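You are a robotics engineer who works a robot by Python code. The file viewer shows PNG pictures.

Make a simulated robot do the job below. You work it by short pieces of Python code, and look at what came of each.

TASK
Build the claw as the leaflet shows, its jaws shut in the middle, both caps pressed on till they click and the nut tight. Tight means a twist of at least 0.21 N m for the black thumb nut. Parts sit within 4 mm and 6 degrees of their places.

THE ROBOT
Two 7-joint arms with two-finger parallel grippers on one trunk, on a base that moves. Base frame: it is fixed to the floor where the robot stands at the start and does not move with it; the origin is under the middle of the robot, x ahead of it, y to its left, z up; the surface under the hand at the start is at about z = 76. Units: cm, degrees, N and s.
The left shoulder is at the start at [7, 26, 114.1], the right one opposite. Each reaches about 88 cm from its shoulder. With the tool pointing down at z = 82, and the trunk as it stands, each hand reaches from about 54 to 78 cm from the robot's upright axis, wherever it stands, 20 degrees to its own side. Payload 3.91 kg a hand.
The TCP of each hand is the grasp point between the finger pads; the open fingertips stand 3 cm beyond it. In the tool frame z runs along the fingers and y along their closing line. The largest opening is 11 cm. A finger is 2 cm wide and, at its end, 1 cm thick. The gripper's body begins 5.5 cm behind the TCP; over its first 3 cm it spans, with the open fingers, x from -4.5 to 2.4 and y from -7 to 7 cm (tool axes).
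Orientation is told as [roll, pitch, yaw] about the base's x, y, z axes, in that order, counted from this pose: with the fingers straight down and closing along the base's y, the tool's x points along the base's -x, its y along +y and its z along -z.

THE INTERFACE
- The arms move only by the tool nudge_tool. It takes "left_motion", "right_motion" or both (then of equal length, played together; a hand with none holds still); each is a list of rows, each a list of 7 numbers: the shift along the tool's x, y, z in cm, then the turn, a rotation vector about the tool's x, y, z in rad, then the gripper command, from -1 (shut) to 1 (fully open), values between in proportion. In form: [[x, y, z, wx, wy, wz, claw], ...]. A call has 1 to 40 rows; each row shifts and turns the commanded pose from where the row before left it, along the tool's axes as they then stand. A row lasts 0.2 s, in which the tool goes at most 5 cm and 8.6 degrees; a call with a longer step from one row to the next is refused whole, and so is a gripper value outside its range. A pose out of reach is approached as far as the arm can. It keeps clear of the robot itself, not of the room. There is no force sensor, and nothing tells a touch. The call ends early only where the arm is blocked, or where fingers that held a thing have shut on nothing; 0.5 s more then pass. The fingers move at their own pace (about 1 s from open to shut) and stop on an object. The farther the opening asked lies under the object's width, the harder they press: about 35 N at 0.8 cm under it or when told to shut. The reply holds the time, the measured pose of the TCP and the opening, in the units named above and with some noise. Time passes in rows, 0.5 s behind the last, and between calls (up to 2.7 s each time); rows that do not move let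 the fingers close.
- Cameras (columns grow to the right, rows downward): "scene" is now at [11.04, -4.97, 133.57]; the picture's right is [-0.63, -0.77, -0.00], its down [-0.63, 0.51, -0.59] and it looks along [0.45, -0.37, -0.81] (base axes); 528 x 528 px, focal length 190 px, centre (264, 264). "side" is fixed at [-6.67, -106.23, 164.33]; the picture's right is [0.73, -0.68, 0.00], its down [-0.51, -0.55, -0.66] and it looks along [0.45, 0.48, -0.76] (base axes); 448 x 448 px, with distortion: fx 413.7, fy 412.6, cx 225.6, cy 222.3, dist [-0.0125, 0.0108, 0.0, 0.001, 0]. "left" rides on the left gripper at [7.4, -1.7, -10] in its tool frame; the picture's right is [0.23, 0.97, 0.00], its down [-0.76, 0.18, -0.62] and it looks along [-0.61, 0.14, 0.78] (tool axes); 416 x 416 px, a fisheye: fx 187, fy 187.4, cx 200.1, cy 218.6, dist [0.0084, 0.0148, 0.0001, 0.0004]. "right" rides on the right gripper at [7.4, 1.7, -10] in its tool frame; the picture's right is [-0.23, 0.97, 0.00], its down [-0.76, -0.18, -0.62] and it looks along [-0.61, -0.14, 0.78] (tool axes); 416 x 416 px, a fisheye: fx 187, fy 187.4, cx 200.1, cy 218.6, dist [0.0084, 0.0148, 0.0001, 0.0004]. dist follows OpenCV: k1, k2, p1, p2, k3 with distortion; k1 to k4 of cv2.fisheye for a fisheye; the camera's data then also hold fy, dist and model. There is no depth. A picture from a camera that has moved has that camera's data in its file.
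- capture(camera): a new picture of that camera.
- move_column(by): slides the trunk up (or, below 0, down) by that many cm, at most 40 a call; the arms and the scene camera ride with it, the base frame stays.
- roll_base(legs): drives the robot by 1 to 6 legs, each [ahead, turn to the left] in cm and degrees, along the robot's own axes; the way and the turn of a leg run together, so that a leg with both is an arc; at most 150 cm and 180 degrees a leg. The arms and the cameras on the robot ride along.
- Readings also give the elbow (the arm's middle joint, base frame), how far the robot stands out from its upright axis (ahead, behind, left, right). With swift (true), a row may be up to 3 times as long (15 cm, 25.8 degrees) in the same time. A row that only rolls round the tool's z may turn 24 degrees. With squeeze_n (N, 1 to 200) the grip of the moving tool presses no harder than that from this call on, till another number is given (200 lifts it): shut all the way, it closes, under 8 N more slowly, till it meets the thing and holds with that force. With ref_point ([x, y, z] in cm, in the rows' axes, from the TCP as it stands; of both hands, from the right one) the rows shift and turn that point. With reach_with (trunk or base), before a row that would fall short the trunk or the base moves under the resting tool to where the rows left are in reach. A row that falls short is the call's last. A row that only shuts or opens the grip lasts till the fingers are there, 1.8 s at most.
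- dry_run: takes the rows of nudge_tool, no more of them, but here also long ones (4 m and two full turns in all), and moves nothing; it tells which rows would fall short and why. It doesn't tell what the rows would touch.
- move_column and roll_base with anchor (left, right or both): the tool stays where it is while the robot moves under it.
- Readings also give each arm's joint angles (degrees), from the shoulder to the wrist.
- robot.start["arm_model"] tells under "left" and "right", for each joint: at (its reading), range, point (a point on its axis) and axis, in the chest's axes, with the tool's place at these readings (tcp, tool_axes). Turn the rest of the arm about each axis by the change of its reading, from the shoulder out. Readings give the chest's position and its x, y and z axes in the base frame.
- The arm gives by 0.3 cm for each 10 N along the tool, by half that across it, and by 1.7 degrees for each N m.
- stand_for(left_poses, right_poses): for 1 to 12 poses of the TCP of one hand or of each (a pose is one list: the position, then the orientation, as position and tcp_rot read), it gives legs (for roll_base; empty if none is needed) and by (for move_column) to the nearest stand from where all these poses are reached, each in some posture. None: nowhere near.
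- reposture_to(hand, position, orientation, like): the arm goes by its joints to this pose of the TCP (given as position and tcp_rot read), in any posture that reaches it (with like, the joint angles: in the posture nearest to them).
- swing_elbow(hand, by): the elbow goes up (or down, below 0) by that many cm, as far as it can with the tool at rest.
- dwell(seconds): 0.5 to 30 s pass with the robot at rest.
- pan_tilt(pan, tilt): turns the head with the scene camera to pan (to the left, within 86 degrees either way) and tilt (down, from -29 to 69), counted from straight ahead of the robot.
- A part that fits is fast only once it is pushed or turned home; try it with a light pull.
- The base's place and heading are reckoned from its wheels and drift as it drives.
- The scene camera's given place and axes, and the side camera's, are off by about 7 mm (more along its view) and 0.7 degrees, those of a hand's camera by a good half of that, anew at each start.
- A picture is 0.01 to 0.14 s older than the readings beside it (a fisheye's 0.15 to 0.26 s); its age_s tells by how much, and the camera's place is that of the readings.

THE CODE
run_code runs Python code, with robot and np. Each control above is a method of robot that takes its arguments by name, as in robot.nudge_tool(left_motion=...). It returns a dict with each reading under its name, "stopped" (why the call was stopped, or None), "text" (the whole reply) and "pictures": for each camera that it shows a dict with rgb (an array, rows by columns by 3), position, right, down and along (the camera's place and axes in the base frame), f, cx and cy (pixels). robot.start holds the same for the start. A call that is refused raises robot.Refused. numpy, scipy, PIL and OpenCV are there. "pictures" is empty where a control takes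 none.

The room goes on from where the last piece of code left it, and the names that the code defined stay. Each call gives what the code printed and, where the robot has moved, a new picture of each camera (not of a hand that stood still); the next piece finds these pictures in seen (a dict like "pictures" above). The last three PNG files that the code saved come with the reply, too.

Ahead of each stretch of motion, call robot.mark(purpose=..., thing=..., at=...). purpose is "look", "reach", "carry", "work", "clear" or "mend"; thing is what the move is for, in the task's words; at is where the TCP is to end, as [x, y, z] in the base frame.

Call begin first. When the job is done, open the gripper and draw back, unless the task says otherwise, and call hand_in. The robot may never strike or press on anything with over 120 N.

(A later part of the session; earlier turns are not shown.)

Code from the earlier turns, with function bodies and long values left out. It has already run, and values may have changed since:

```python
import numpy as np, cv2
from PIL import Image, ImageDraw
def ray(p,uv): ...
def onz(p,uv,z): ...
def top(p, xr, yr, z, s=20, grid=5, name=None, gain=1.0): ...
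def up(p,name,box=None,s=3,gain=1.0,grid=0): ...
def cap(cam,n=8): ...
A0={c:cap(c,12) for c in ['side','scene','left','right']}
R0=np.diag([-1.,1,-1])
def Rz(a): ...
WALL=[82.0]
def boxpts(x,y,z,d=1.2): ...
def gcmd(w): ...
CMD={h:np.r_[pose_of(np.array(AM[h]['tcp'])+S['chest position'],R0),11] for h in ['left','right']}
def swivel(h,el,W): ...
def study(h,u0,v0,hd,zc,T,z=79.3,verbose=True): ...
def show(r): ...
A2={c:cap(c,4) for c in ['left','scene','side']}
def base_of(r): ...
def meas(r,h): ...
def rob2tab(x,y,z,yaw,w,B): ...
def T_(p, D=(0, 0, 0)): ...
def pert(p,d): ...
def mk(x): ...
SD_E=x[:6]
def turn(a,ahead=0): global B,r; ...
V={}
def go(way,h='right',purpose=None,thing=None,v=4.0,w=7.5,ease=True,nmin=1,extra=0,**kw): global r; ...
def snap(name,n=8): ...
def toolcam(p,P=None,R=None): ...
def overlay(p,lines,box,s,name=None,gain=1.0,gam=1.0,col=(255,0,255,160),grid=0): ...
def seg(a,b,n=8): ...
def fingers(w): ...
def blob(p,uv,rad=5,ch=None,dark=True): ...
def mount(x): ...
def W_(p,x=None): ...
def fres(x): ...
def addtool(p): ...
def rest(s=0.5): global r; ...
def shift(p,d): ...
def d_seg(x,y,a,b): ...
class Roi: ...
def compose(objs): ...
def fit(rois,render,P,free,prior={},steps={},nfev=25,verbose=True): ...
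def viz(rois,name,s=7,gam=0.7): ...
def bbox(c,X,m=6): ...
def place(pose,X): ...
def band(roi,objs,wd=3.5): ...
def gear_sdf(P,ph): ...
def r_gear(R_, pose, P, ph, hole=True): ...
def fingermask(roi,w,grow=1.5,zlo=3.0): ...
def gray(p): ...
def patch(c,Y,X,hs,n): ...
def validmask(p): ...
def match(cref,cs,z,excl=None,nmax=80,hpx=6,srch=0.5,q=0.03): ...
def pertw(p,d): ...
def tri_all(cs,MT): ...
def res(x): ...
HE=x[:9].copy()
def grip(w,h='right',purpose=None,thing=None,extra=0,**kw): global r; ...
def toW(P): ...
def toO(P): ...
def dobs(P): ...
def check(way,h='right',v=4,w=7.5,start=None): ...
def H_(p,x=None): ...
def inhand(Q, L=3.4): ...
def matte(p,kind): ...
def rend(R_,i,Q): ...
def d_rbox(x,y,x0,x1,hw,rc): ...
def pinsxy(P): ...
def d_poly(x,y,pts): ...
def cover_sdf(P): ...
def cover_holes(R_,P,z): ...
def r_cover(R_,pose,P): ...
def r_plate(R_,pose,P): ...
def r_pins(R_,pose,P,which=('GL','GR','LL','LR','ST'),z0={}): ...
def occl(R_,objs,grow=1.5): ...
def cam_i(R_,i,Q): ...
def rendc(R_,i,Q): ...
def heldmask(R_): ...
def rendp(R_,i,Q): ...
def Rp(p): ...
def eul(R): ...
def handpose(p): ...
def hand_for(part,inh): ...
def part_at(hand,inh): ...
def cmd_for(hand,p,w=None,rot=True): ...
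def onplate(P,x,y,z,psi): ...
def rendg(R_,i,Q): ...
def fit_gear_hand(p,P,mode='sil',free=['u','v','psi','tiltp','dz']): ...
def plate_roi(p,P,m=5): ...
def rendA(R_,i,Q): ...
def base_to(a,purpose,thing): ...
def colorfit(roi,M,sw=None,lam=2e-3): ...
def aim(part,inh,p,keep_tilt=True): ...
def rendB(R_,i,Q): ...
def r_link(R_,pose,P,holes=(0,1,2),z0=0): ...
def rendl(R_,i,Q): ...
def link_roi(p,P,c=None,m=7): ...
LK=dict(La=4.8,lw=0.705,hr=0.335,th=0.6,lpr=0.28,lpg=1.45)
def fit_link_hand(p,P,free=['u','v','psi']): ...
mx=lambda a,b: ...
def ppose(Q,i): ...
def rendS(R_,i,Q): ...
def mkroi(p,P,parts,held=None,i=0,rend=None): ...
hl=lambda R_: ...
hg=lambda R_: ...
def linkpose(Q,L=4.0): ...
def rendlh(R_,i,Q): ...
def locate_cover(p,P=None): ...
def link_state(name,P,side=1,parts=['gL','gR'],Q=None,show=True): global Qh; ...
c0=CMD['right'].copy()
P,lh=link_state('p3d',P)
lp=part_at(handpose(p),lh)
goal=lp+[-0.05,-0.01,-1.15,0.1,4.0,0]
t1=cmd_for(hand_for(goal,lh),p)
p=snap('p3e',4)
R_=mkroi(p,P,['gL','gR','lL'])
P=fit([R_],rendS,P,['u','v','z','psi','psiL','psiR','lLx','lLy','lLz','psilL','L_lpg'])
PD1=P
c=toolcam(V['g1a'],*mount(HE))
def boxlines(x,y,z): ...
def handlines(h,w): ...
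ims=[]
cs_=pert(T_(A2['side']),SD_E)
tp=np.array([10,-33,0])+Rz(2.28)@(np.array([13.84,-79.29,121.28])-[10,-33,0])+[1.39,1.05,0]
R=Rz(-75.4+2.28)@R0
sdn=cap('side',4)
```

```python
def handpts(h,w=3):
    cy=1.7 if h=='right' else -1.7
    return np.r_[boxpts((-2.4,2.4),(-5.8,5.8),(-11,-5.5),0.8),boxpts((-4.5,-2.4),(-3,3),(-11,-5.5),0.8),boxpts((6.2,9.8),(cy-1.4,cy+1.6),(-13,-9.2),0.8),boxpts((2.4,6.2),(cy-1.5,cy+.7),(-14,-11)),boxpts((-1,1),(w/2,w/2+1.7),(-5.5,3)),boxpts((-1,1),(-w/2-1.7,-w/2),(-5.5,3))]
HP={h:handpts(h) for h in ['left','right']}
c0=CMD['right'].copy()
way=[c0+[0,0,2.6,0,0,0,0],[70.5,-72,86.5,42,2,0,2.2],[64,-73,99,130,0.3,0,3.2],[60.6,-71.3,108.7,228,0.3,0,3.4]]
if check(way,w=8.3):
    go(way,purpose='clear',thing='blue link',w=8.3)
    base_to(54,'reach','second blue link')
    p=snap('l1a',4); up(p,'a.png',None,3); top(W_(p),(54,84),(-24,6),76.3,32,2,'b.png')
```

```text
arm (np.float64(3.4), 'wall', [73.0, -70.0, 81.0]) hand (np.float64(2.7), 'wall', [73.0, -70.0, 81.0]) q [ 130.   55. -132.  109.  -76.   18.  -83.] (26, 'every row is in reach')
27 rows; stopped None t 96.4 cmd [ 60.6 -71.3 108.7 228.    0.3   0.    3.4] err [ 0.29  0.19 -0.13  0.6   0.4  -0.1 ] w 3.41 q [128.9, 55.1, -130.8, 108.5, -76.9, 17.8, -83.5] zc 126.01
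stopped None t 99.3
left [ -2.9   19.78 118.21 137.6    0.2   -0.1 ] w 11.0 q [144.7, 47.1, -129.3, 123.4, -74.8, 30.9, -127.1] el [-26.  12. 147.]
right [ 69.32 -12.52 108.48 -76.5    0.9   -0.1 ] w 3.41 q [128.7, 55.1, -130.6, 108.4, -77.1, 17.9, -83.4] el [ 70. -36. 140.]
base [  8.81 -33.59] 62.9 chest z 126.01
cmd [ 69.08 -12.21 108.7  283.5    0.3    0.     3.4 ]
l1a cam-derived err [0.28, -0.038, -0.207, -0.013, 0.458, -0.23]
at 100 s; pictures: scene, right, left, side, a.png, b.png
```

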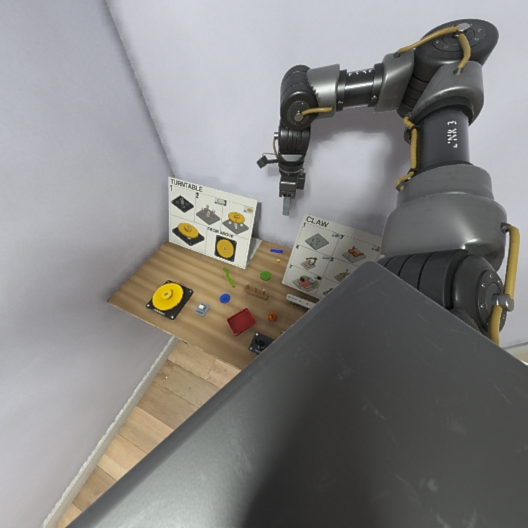

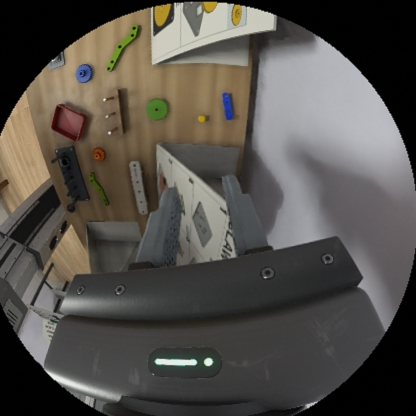

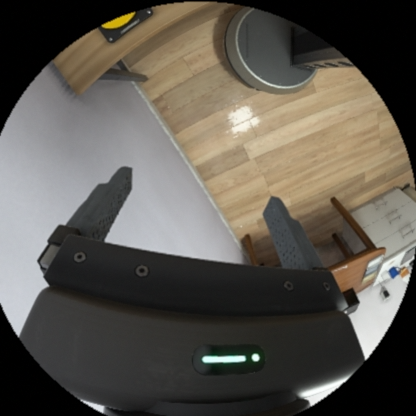

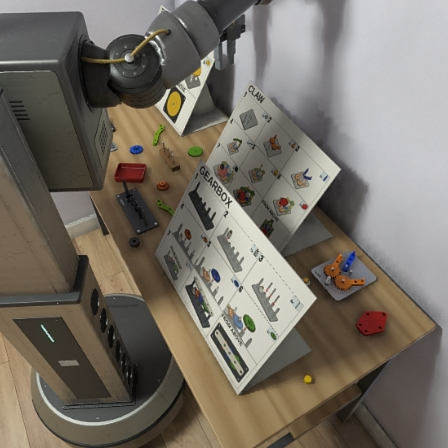

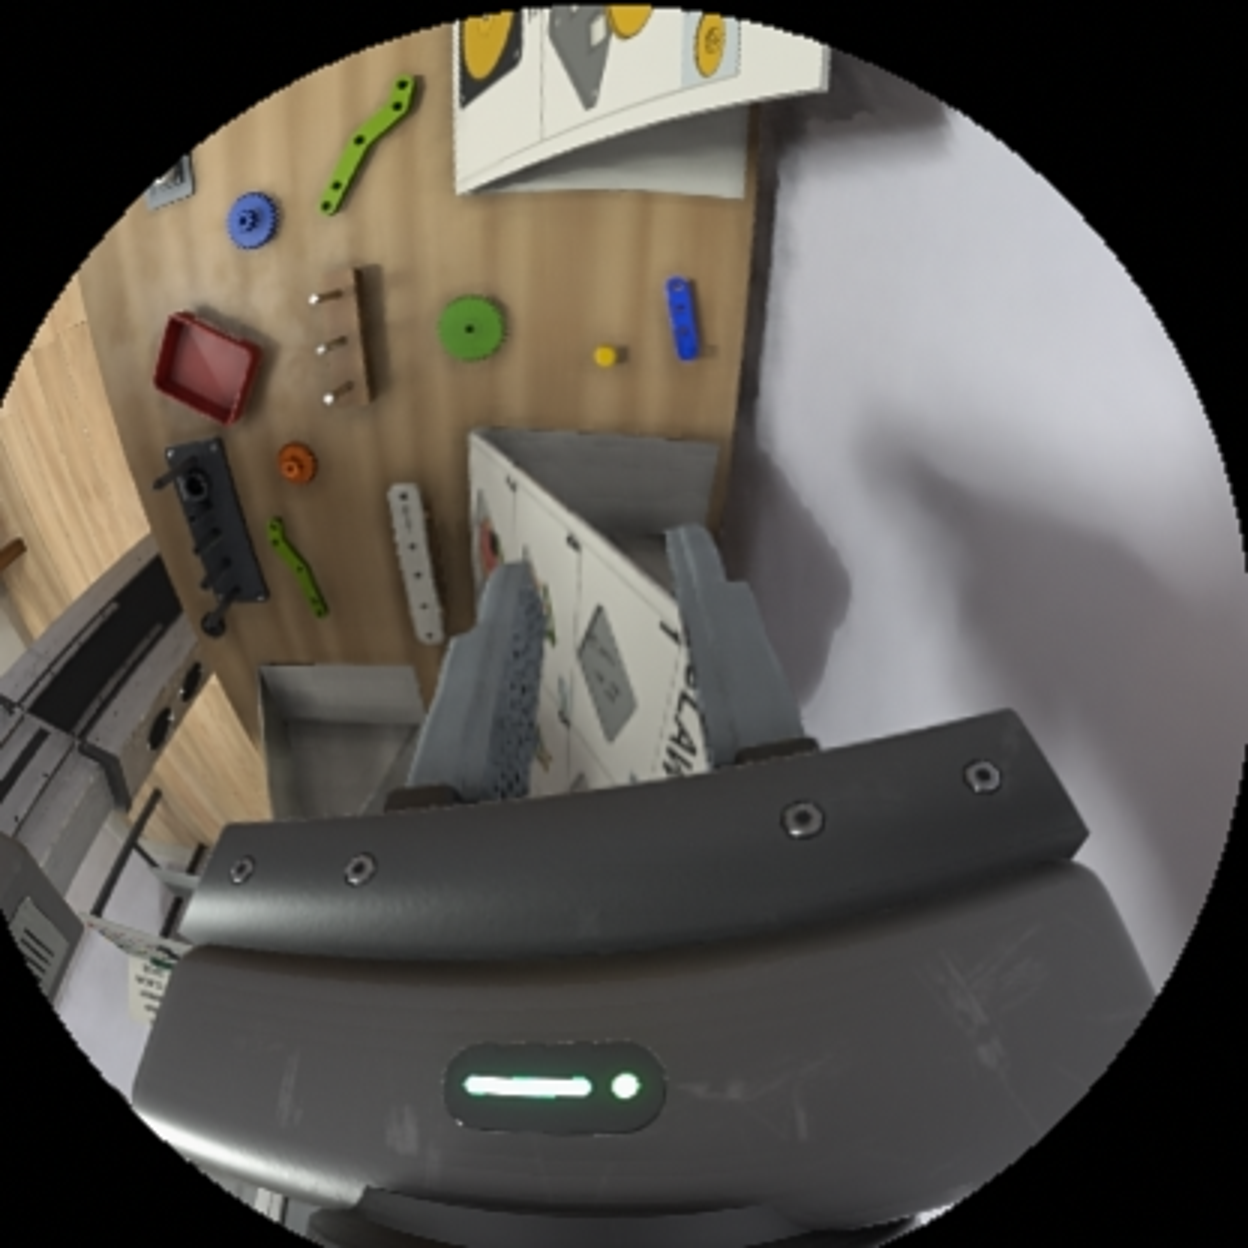

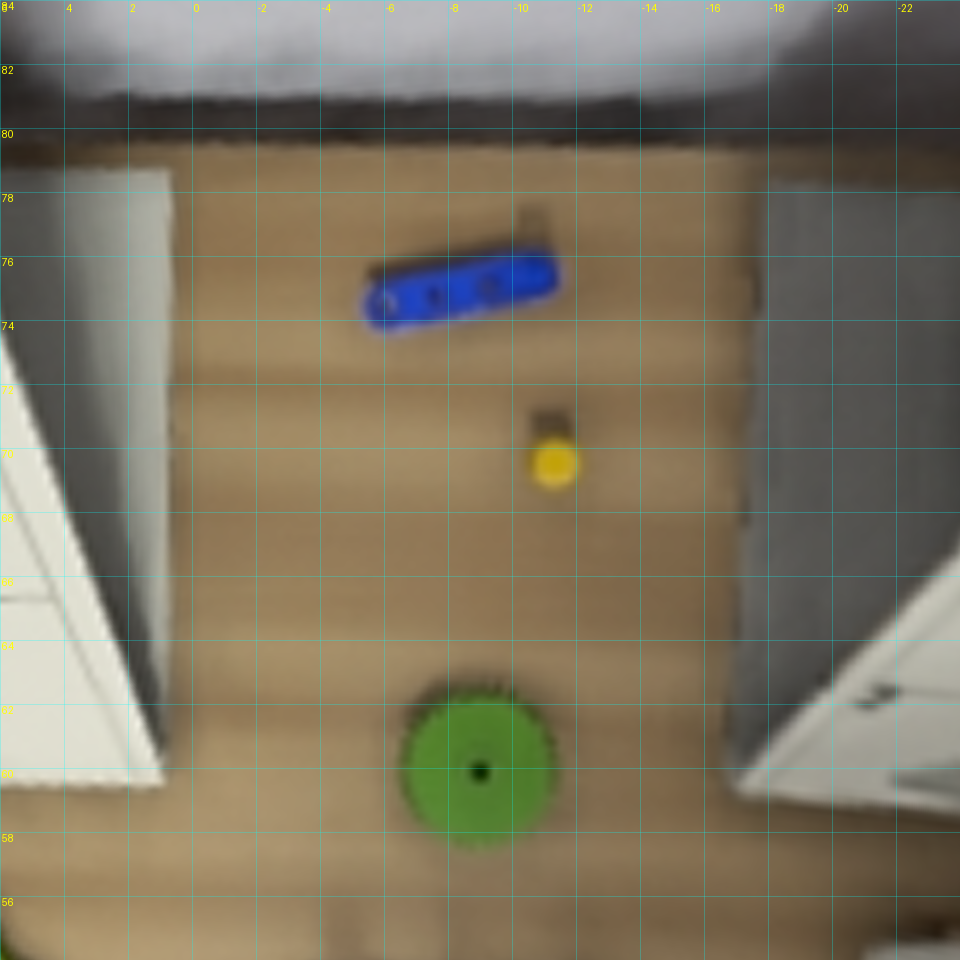

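```python
DR=np.array([0.1,0,-0.75]); WALL[0]=80.9
tg=cmd_for([74.6,-10.05,82.4,282.7,0,2],V['l1a']); tg[2]=82.5; print(tg)
off=tg[:2]-[74.6,-10.05]
way=[np.r_[np.array([70.5,-10.9])+off,100,tg[3:5],0.5,3.4],np.r_[np.array([72.3,-10.8])+off,89,tg[3:5],1.5,3.4],tg]
if check(way):
    go(way,purpose='reach',thing='second blue link',extra=3,v=3)
    p=snap('l1b',4); up(p,'a.png',None,3)
    P=dict(LK,u=74.4,v=-6.05,z=76.6,psi=282.7)
    for it in range(2): R_=link_roi(p,P); R_.w=band(R_,rendl(R_,0,P),5)*fingermask(R_,3.4); P=fit([R_],rendl,P,['u','v','psi'])
    PL1=P; _=fit([R_],rendl,P,['u','v','psi','z']); viz([R_],'b.png',9); print(handpose(p))
```

```text
[ 74.32 -10.01  82.5  282.71  -0.46   2.23   3.4 ]
arm (np.float64(1.9), 'claw', [74.0, -10.0, 82.0]) hand (np.float64(1.0), 'turn', [73.0, -11.0, 87.0]) q [  92.   49. -135.   84.  -46.    3.  -93.] (7, 'every row is in reach')
14 rows; stopped None t 103.4 cmd [ 74.32 -10.01  82.5  282.71  -0.46   2.23   3.4 ] err [ 0.19 -0.49 -0.27 -0.01  0.56 -0.23] w 3.41 q [85.7, 51.0, -123.0, 82.2, -53.6, -0.1, -97.5] zc 126.34
l1b cam-derived err [0.27, -0.305, -0.187, 0.075, 0.757, -0.188]
cost 320 u=74.592(0.010) v=-6.133(0.012) psi=282.056(0.207)
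cost 334 u=74.592(0.010) v=-6.133(0.012) psi=282.056(0.207)
cost 329 u=74.596(0.010) v=-6.155(0.024) psi=282.002(0.207) z=76.530(0.062)
[ 74.59 -10.32  82.31 -77.21   0.3    2.04]
at 103 s; pictures: scene, right, side, a.png, b.png
```

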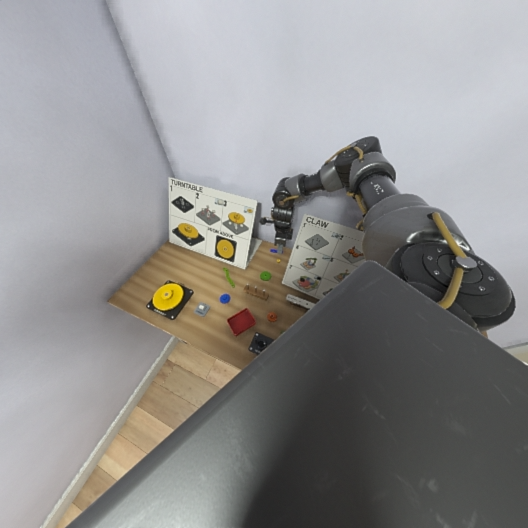

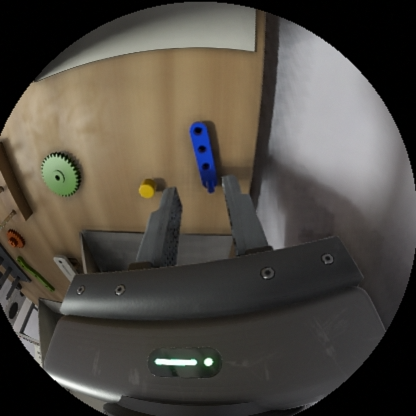

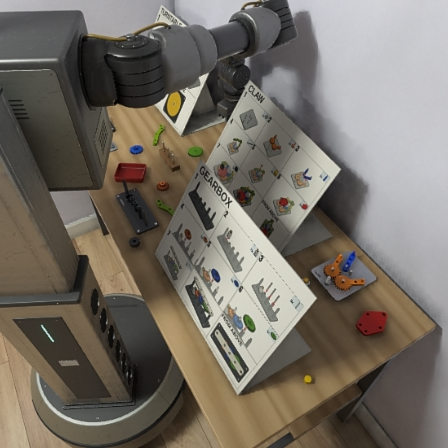

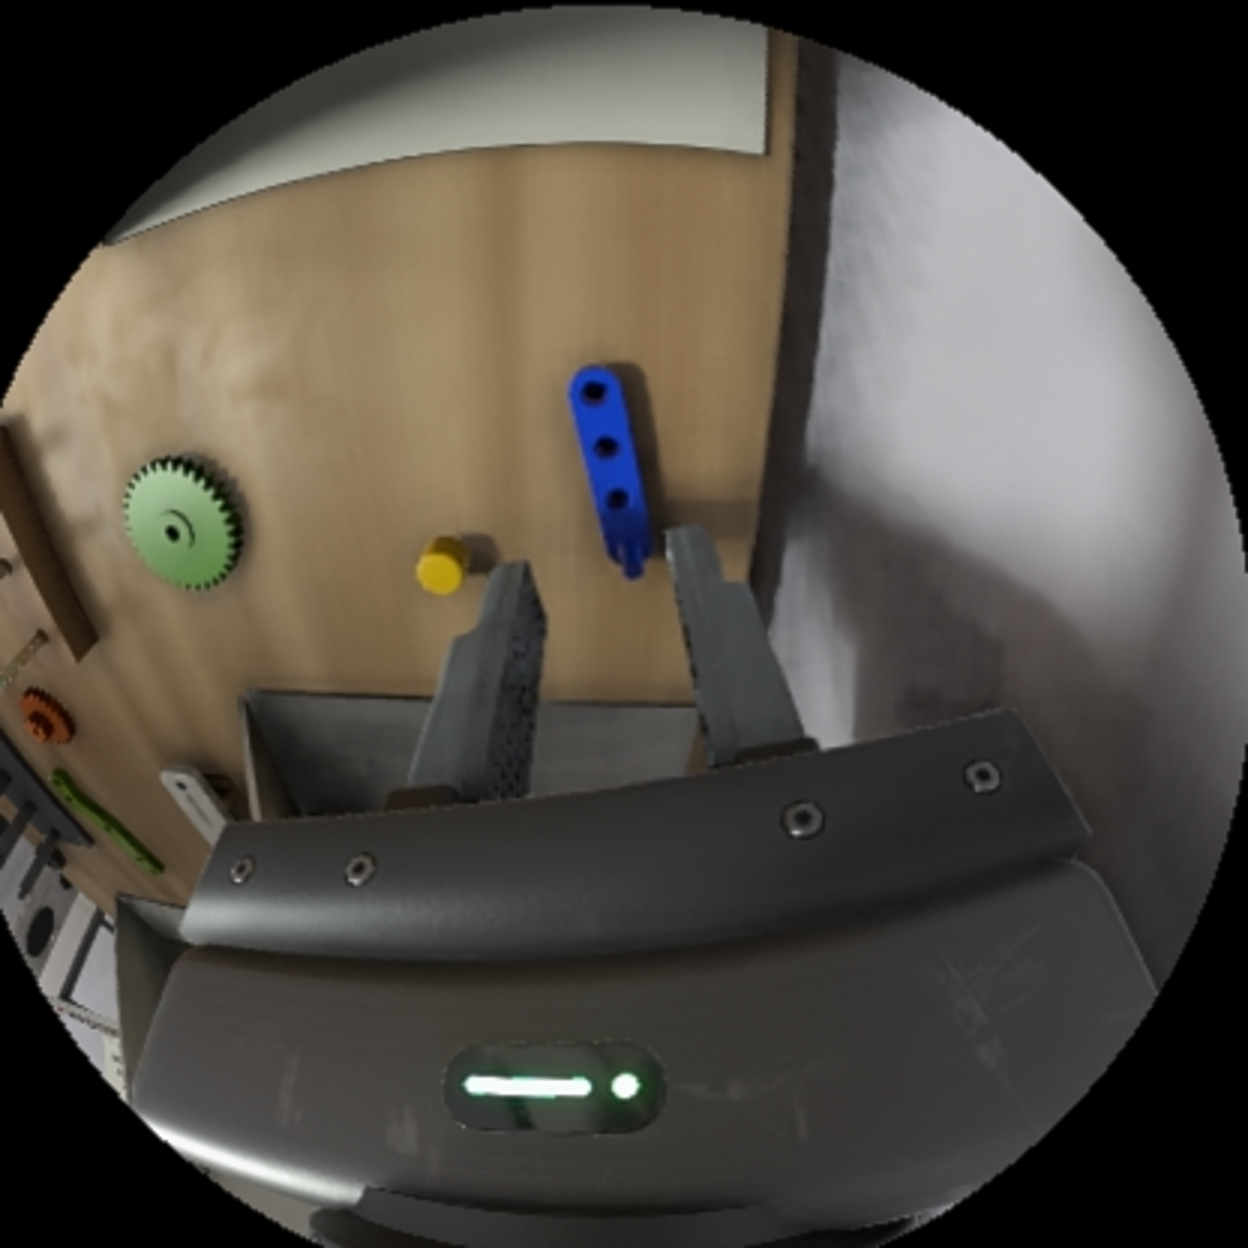

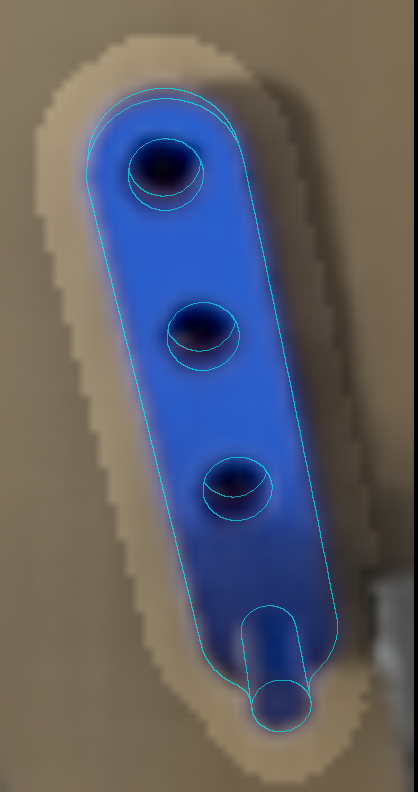

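```python
ca,cb=W_(V['l1a']),W_(V['l1b'])
a=np.array([81.0,76.3]); b=onz(cb,(828/3-.33,300/3-.33),76.3)[[0,2]]; oa,ob=ca['position'][[0,2]],cb['position'][[0,2]]
t=np.linalg.solve(np.c_[a-oa,ob-b],ob-oa); wl=oa+t[0]*(a-oa); print('wall',wl,'table edge',onz(cb,(783/3-.33,300/3-.33),76))
gp=place((74.594,-6.14,75.98,282.05),[4.0,-0.3,3.0]); print(gp)
tg=cmd_for(np.r_[gp,282.05,0,1.3],V['l1b'],w=2.6); print(tg)
if wl[0]>81.6:
    go([tg],purpose='reach',thing='second blue link',v=2)
    grip(0,extra=2)
    p=snap('l1c',4); Qh,R1=fit_link_hand(p,dict(LK,u=-4,v=0,z=-2.43,psi=0,tiltp=0)); _=fit_link_hand(p,Qh,['u','v','psi','z','tiltp']); viz([R1],'a.png',9)
```

```text
wall [81.07 76.05] table edge [79.76 -3.35 76.  ]
[ 75.14 -10.11  78.98]
[ 74.87  -9.81  79.17 281.97  -0.76   1.49   2.6 ]
at 103 s; pictures: none, as the robot has not moved
```

```python
gp=place((74.594,-6.14,75.98,282.05),[3.98,-0.68,3.02]); print(gp)
tg=cmd_for(np.r_[gp,282.05,0,1.6],V['l1b'],w=3.4); print(tg)
go([tg],purpose='reach',thing='second blue link',v=2)
grip(0,extra=2)
p=snap('l1c',4); Qh,R1=fit_link_hand(p,dict(LK,u=-4,v=0,z=-2.45,psi=0,tiltp=0)); _=fit_link_hand(p,Qh,['u','v','psi','z','tiltp']); viz([R1],'a.png',9)
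```

```text
[ 74.76 -10.17  79.  ]
[ 74.49  -9.87  79.19 281.97  -0.76   1.79   3.4 ]
3 rows; stopped None t 104.7 cmd [ 74.49  -9.87  79.19 281.97  -0.76   1.79   3.4 ] err [ 0.01 -0.51 -0.19  0.13  0.46 -0.49] w 3.41 q [81.1, 49.0, -122.7, 77.1, -49.7, 1.1, -98.8] zc 126.34
grip 1.3 None 106.5 [   0.03   -0.55   -0.18 -359.97    0.36   -0.49]
l1c cam-derived err [0.11, -0.321, -0.159, 0.102, 0.437, -0.284]
cost 240 u=-3.945(0.009) v=-0.002(0.010) psi=-0.114(0.198)
cost 235 u=-3.932(0.028) v=-0.003(0.012) psi=-0.029(0.286) z=-2.463(0.040) tiltp=0.465(1.068)
at 107 s; pictures: scene, right, side, a.png
```

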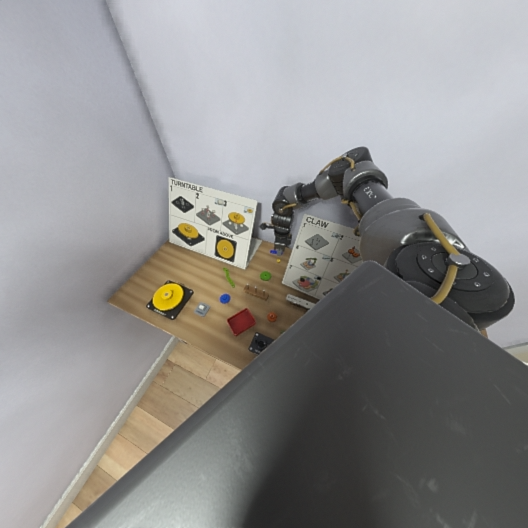

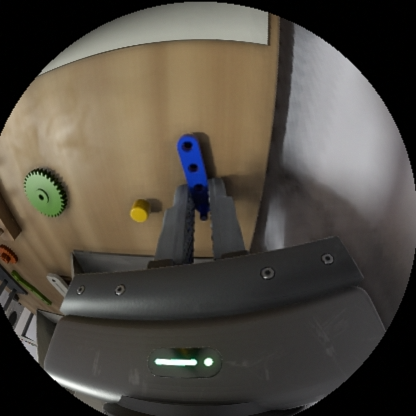

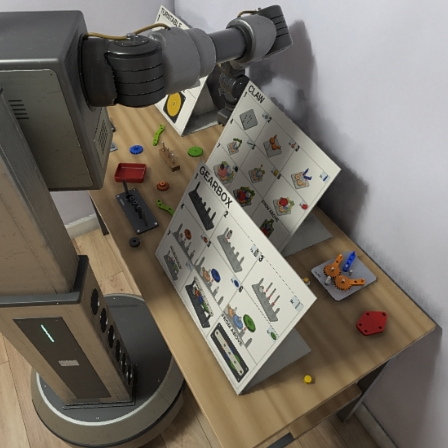

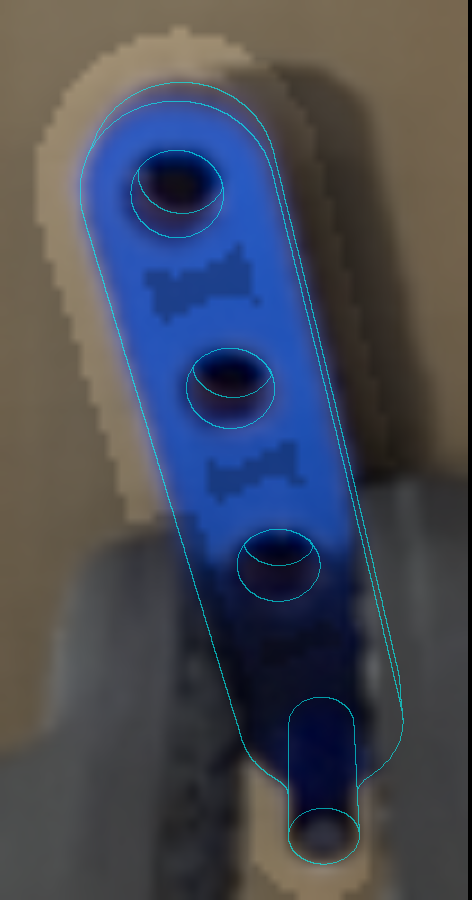

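```python
Qh0=dict(Qh)
c0=CMD['right'].copy()
way=[c0+[-0.2,-0.2,3.2,0,0,0,0],[72,-10.7,89,282.5,-0.6,1.2,0],[70,-10.9,100,281,-0.4,0.3,0],[68.5,-13.5,108.7,255,-0.2,0.1,0]]
if check(way,v=3.5):
    go(way,purpose='carry',thing='second blue link',v=3.5)
    base_to(-54,'carry','second blue link')
    p=snap('p4a',4); _=fit_link_hand(p,Qh,['u','v','psi','tiltp']); top(W_(p),(52,86),(-94,-54),76.8,28,2,'b.png')
```

```text
arm (np.float64(1.8), 'claw', [74.0, -10.0, 81.0]) hand (np.float64(1.0), 'turn', [72.0, -11.0, 88.0]) q [ 131.   57. -133.  113.  -76.   17.  -53.] (10, 'every row is in reach')
12 rows; stopped None t 109.6 cmd [ 68.5 -13.5 108.7 255.   -0.2   0.1   0. ] err [ 0.24 -0.09 -0.13 -0.2   0.4  -0.  ] w 1.3 q [128.1, 58.0, -127.3, 111.8, -79.5, 16.4, -53.4] zc 126.09
stopped None t 112.5
left [ 46.4    6.32 118.12  82.     0.1   -0.1 ] w 11.0 q [144.6, 47.0, -129.2, 123.3, -74.9, 30.9, -127.0] el [ 27.  21. 147.]
right [  59.29  -71.62  108.61 -160.6     0.3     0.  ] w 1.3 q [127.9, 57.9, -127.2, 111.8, -79.5, 16.3, -53.4] el [ 41. -87. 138.]
base [  8.8  -33.39] 7.0 chest z 126.09
cmd [ 58.9  -71.55 108.7  199.1   -0.2    0.1    0.  ]
p4a cam-derived err [0.594, 0.071, -0.11, 0.265, 0.482, 0.069]
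cost 296 u=-3.964(0.017) v=0.007(0.012) psi=-0.117(0.283) tiltp=-0.982(0.945)
at 113 s; pictures: scene, right, left, side, b.png
```

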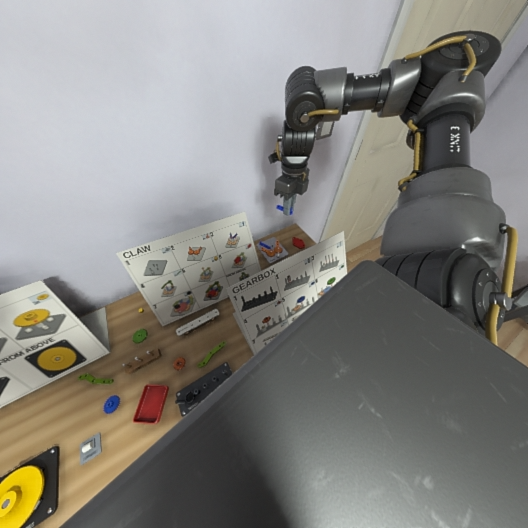

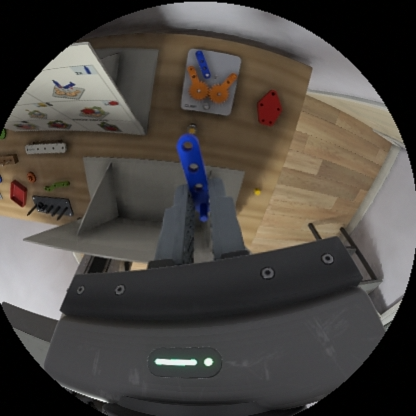

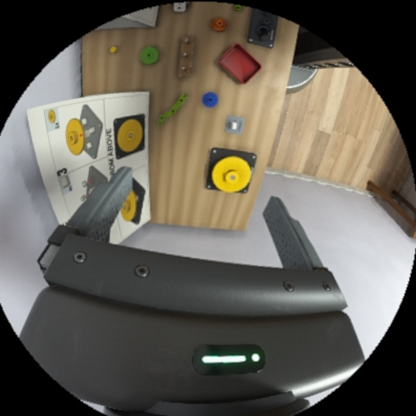

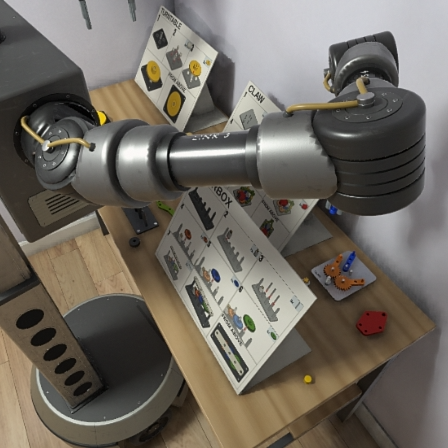

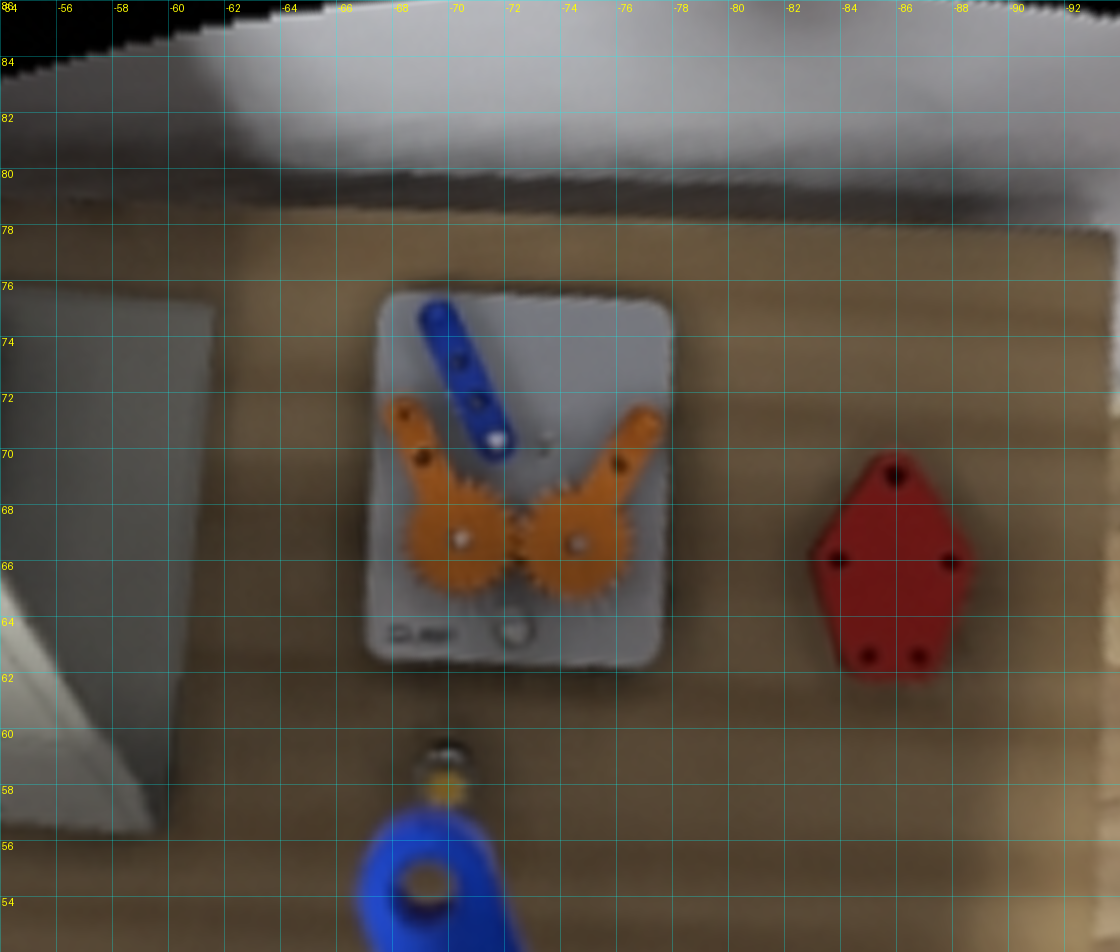

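```python
up(V['l2a'],'a.png',(95,50,150,110),16,grid=5)
up(V['p4a'],'b.png',(295,60,375,130),14,grid=5)
top(W_(V['l2a']),(70,90),(-140,-95),0,24,2,'c.png')
```

```text
at 113 s; pictures: a.png, b.png, c.png
```

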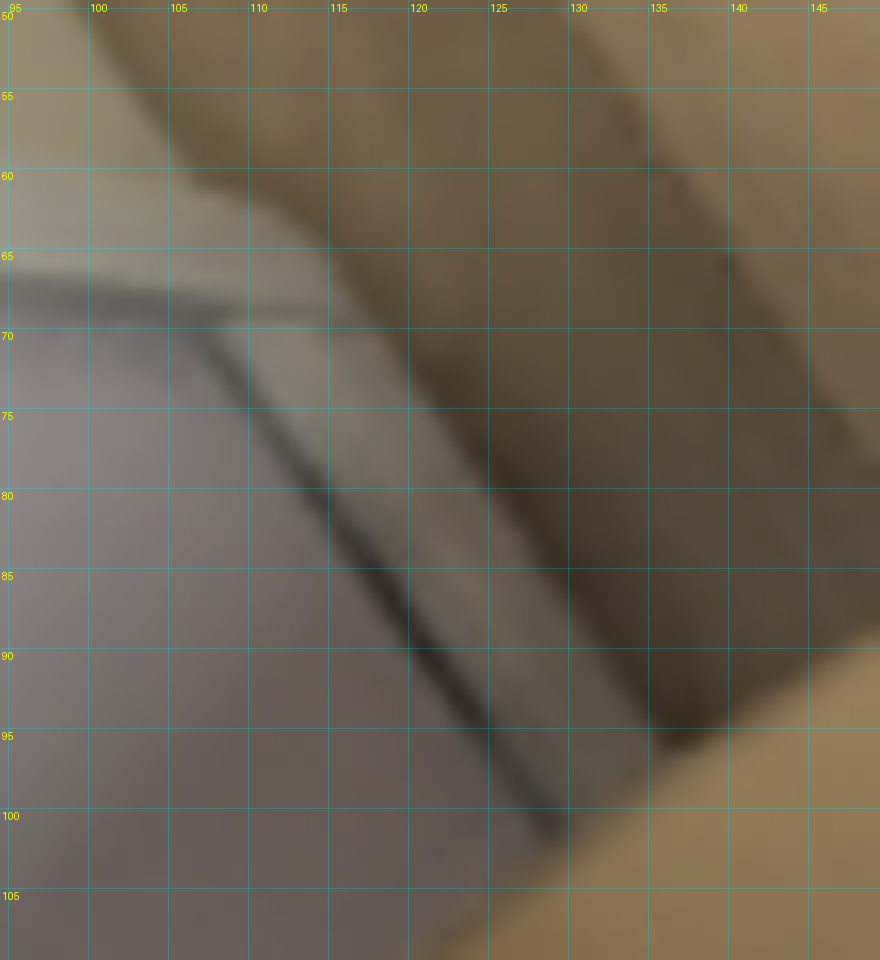

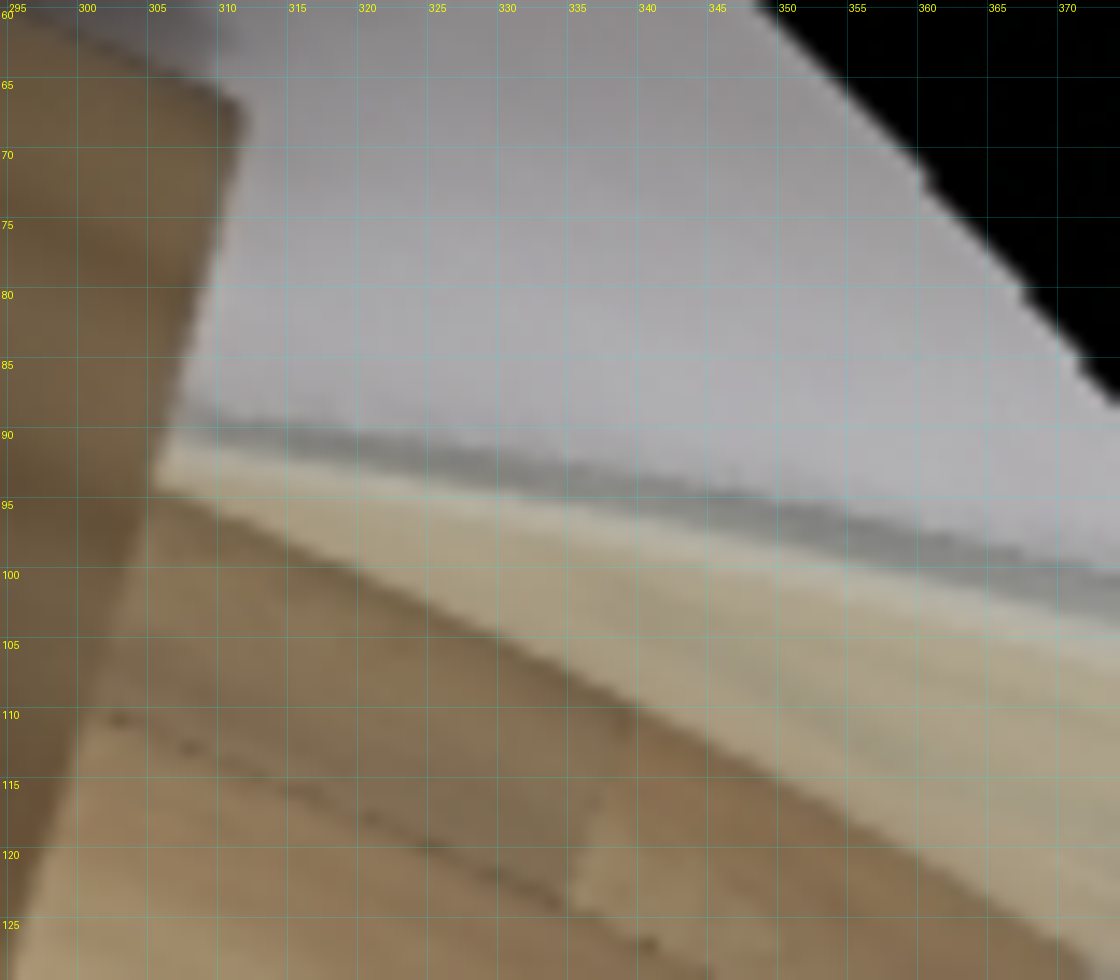

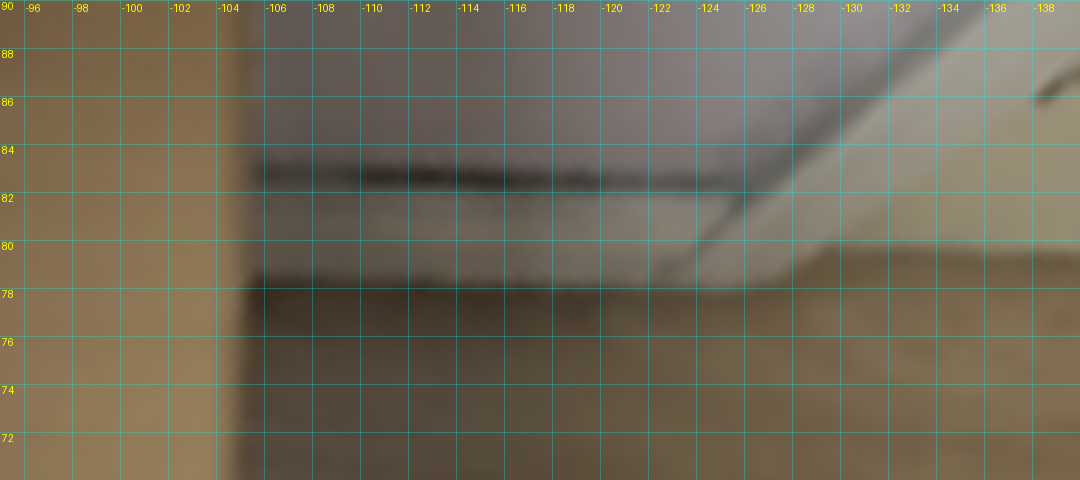

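```python
DR=np.array([-0.1,0,0]); WALL[0]=80.6
PP=dict(PD1,u=66.55,v=-72.45,z=76.75,psi=-2.1); lh=linkpose(Qh0)
h=hand_for(onplate(PP,3.39,-0.9,1.78+0.6+0.6,-27.5),lh); print(h)
tg=np.r_[h[:2]-[0.3,0.15],h[2]+0.1,h[3]-0.3,0.2,0.1,0]
way=[[61,-73,99,120,0,0.1,0],[66,-75,89,35,0.1,0.1,0],tg+[-0.4,0,1.3,4,0,0,0],tg]
if check(way,w=8.3):
    go(way,purpose='carry',thing='second blue link',extra=3,w=8.3)
    p=snap('p4b',4); P=dict(PP)
    for it in range(2): R_=mkroi(p,P,['gL','gR','lL'],lambda R_:r_link(R_,lh,LK)); P=fit([R_],rendS,P,['u','v','z','psi'])
    P=fit([R_],rendS,P,['u','v','z','psi','psiL','psiR','lLx','lLy','lLz','psilL','L_lpg']); viz([R_],'b.png',6); PD2=P
    P,lh=link_state('p4b',P,-1,['gL','gR','lL'])
```

```text
[ 73.34 -75.42  82.18 -29.49  -0.     0.  ]
arm (np.float64(2.0), 'wall', [73.0, -76.0, 82.0]) hand (np.float64(2.2), 'wall', [73.0, -76.0, 82.0]) q [  79.   40. -114.   50.  -61.   12.  142.] (28, 'every row is in reach')
32 rows; stopped None t 120.3 cmd [ 73.04 -75.57  82.28 -29.79   0.2    0.1    0.  ] err [ 0.2  -0.11 -0.22  0.59  0.   -0.4 ] w 1.3 q [77.3, 39.6, -108.1, 47.6, -63.8, 9.5, 138.2] zc 126.09
p4b cam-derived err [0.077, -0.111, -0.136, 0.497, -0.082, -0.4]
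cost 2353 u=66.323(0.004) v=-72.651(0.004) z=76.791(0.009) psi=-2.202(0.054)
cost 2521 u=66.326(0.004) v=-72.648(0.004) z=76.789(0.009) psi=-2.212(0.052)
cost 2491 u=66.325(0.004) v=-72.649(0.004) z=76.790(0.010) psi=-2.241(0.069) psiL=26.425(0.172) psiR=-27.335(0.191) lLx=0.063(0.046) lLy=0.009(0.020) lLz=0.663(0.101) psilL=27.555(0.364) L_lpg=1.495(0.092)
p4b cam-derived err [0.077, -0.111, -0.136, 0.497, -0.082, -0.4]
cost 153 u=-3.972(0.031) v=0.001(0.020) psi=-0.284(0.529) tiltp=0.214(1.711)
cost 2431 u=66.325(0.004) v=-72.649(0.004) z=76.790(0.009) psi=-2.241(0.053)
inhand [-3.97  0.02 -2.46 -0.28  0.21  0.  ] bottom - pin top [-0.016, -0.061, 0.507] angle -27.329515652493445 tilt [ 0.33 -0.3 ]
at 120 s; pictures: scene, right, side, b.png, a.png
```

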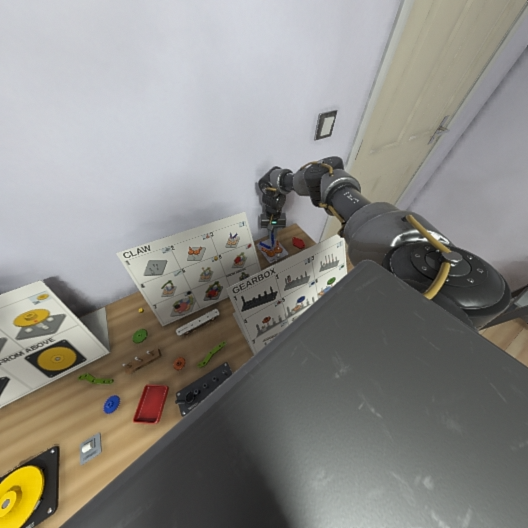

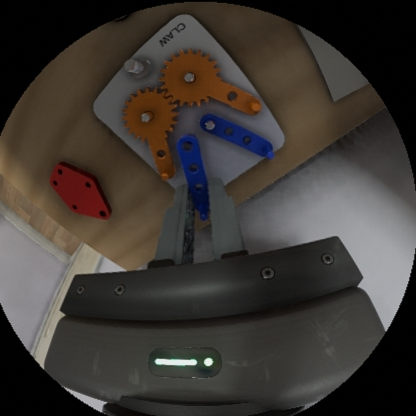

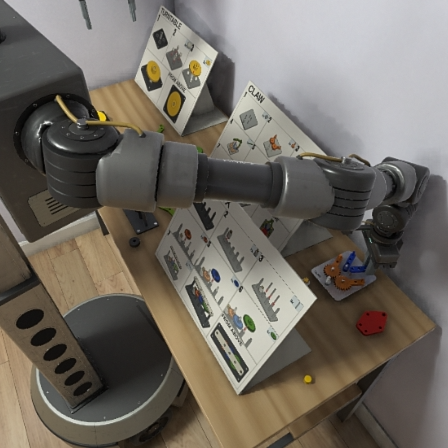

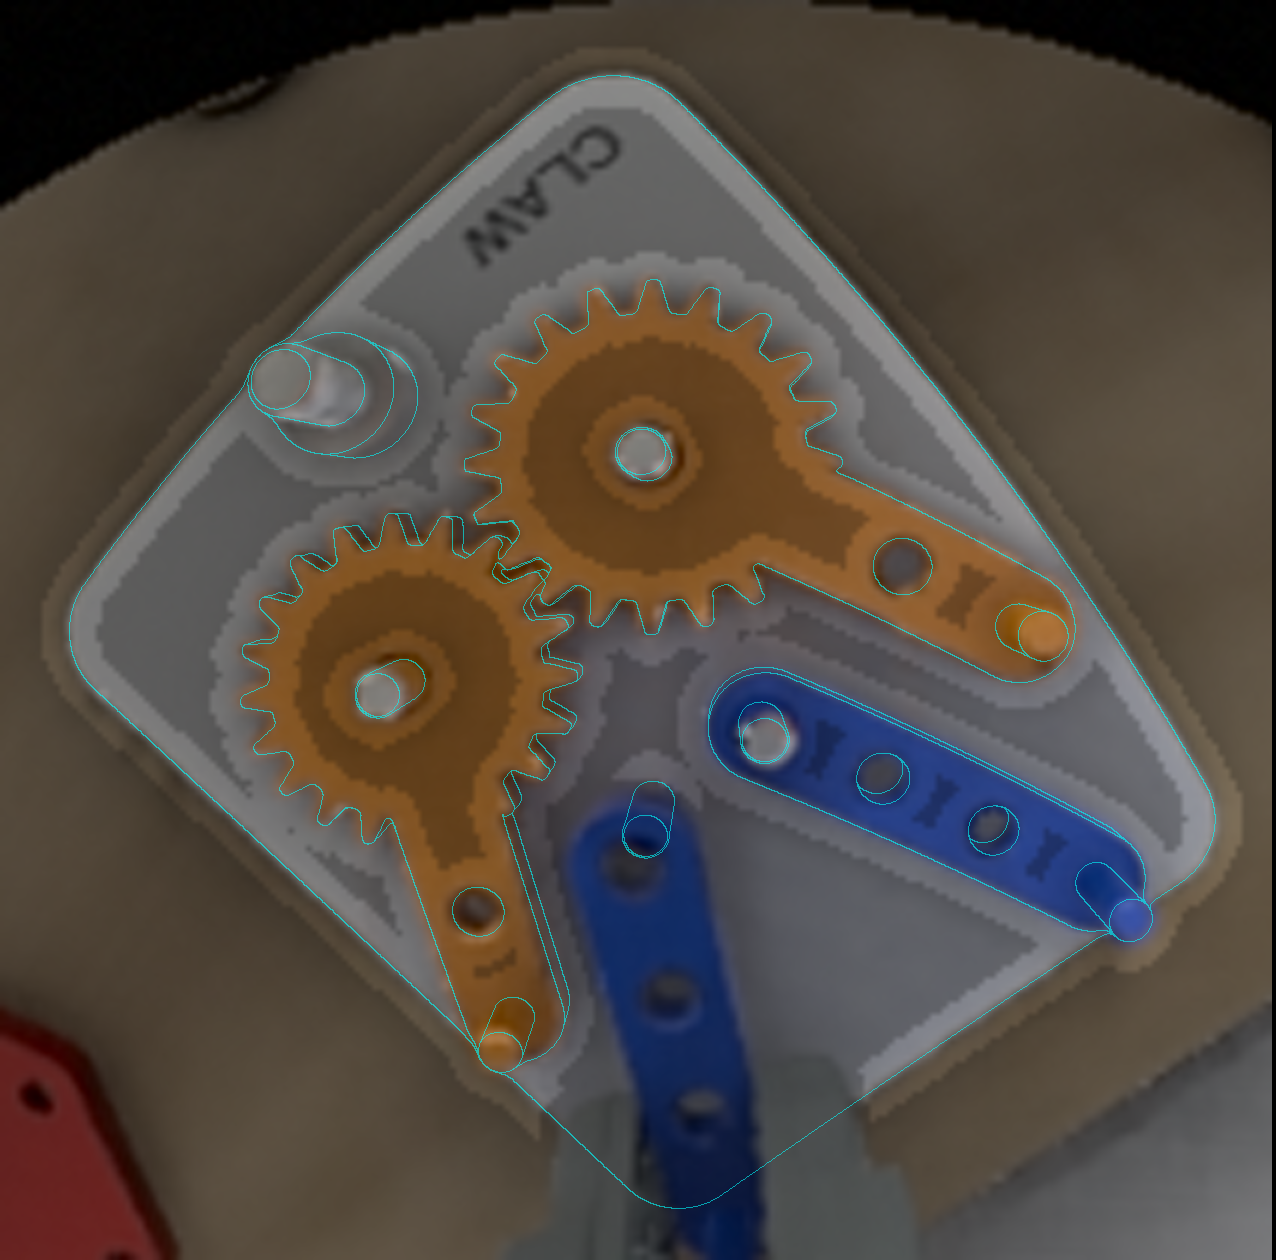

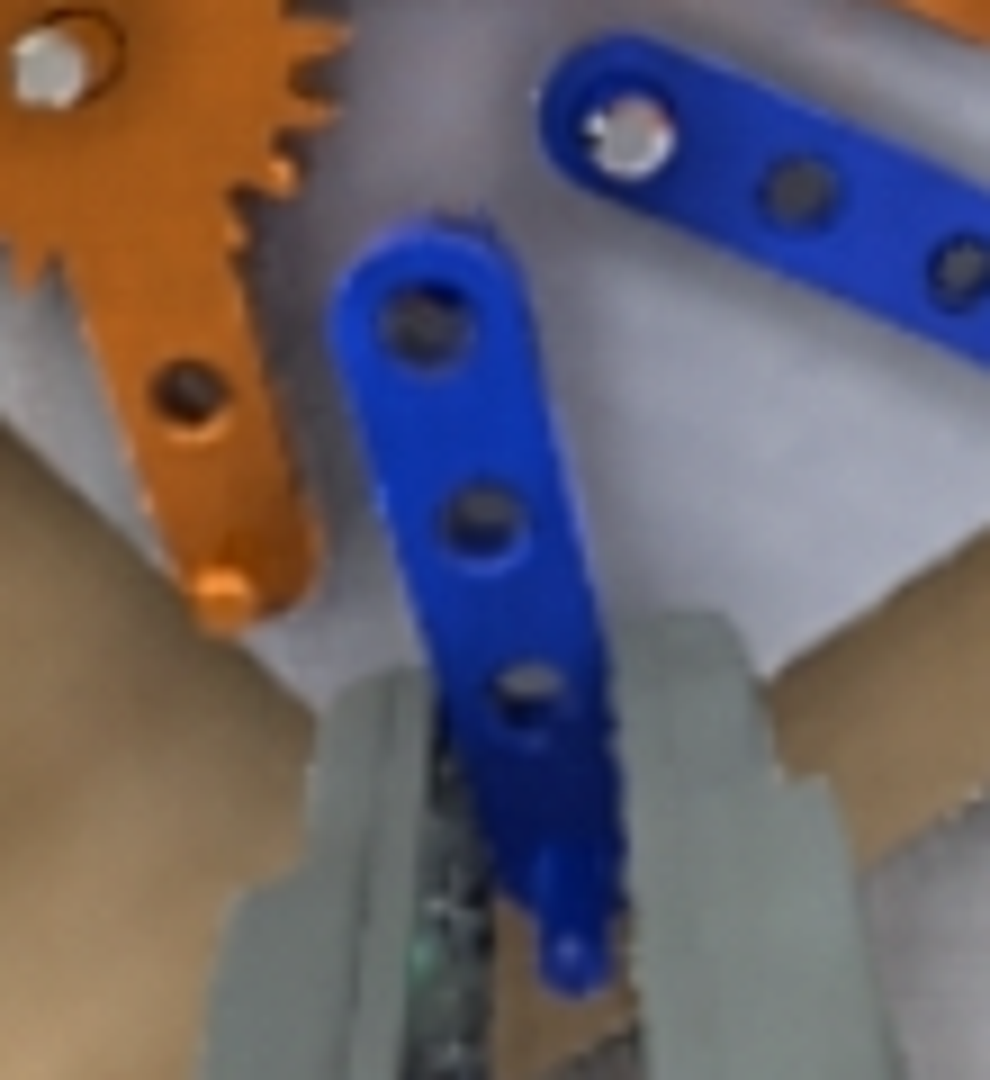

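```python
go([CMD['right']+[0.025,0.06,-0.42,0,0,0,0]],purpose='carry',thing='second blue link',extra=2,v=0.25,ease=False)
P,lh=link_state('p4c',P,-1,['gL','gR','lL'])
```

```text
4 rows; stopped None t 121.2 cmd [ 73.06 -75.51  81.86 -29.79   0.2    0.1    0.  ] err [ 0.09 -0.19 -0.21  0.59 -0.1  -0.3 ] w 1.3 q [76.8, 39.2, -108.1, 46.8, -63.6, 9.8, 137.9] zc 126.1
p4c cam-derived err [0.035, -0.109, -0.085, 0.559, -0.278, -0.27]
cost 135 u=-3.973(0.033) v=0.002(0.020) psi=-0.195(0.535) tiltp=0.082(1.759)
cost 2414 u=66.398(0.004) v=-72.549(0.003) z=76.809(0.009) psi=-2.110(0.050)
inhand [-3.97  0.02 -2.46 -0.2   0.08  0.  ] bottom - pin top [-0.12, -0.103, 0.142] angle -27.311277627656363 tilt [ 0.   -0.17]
at 121 s; pictures: scene, right, side, a.png
```

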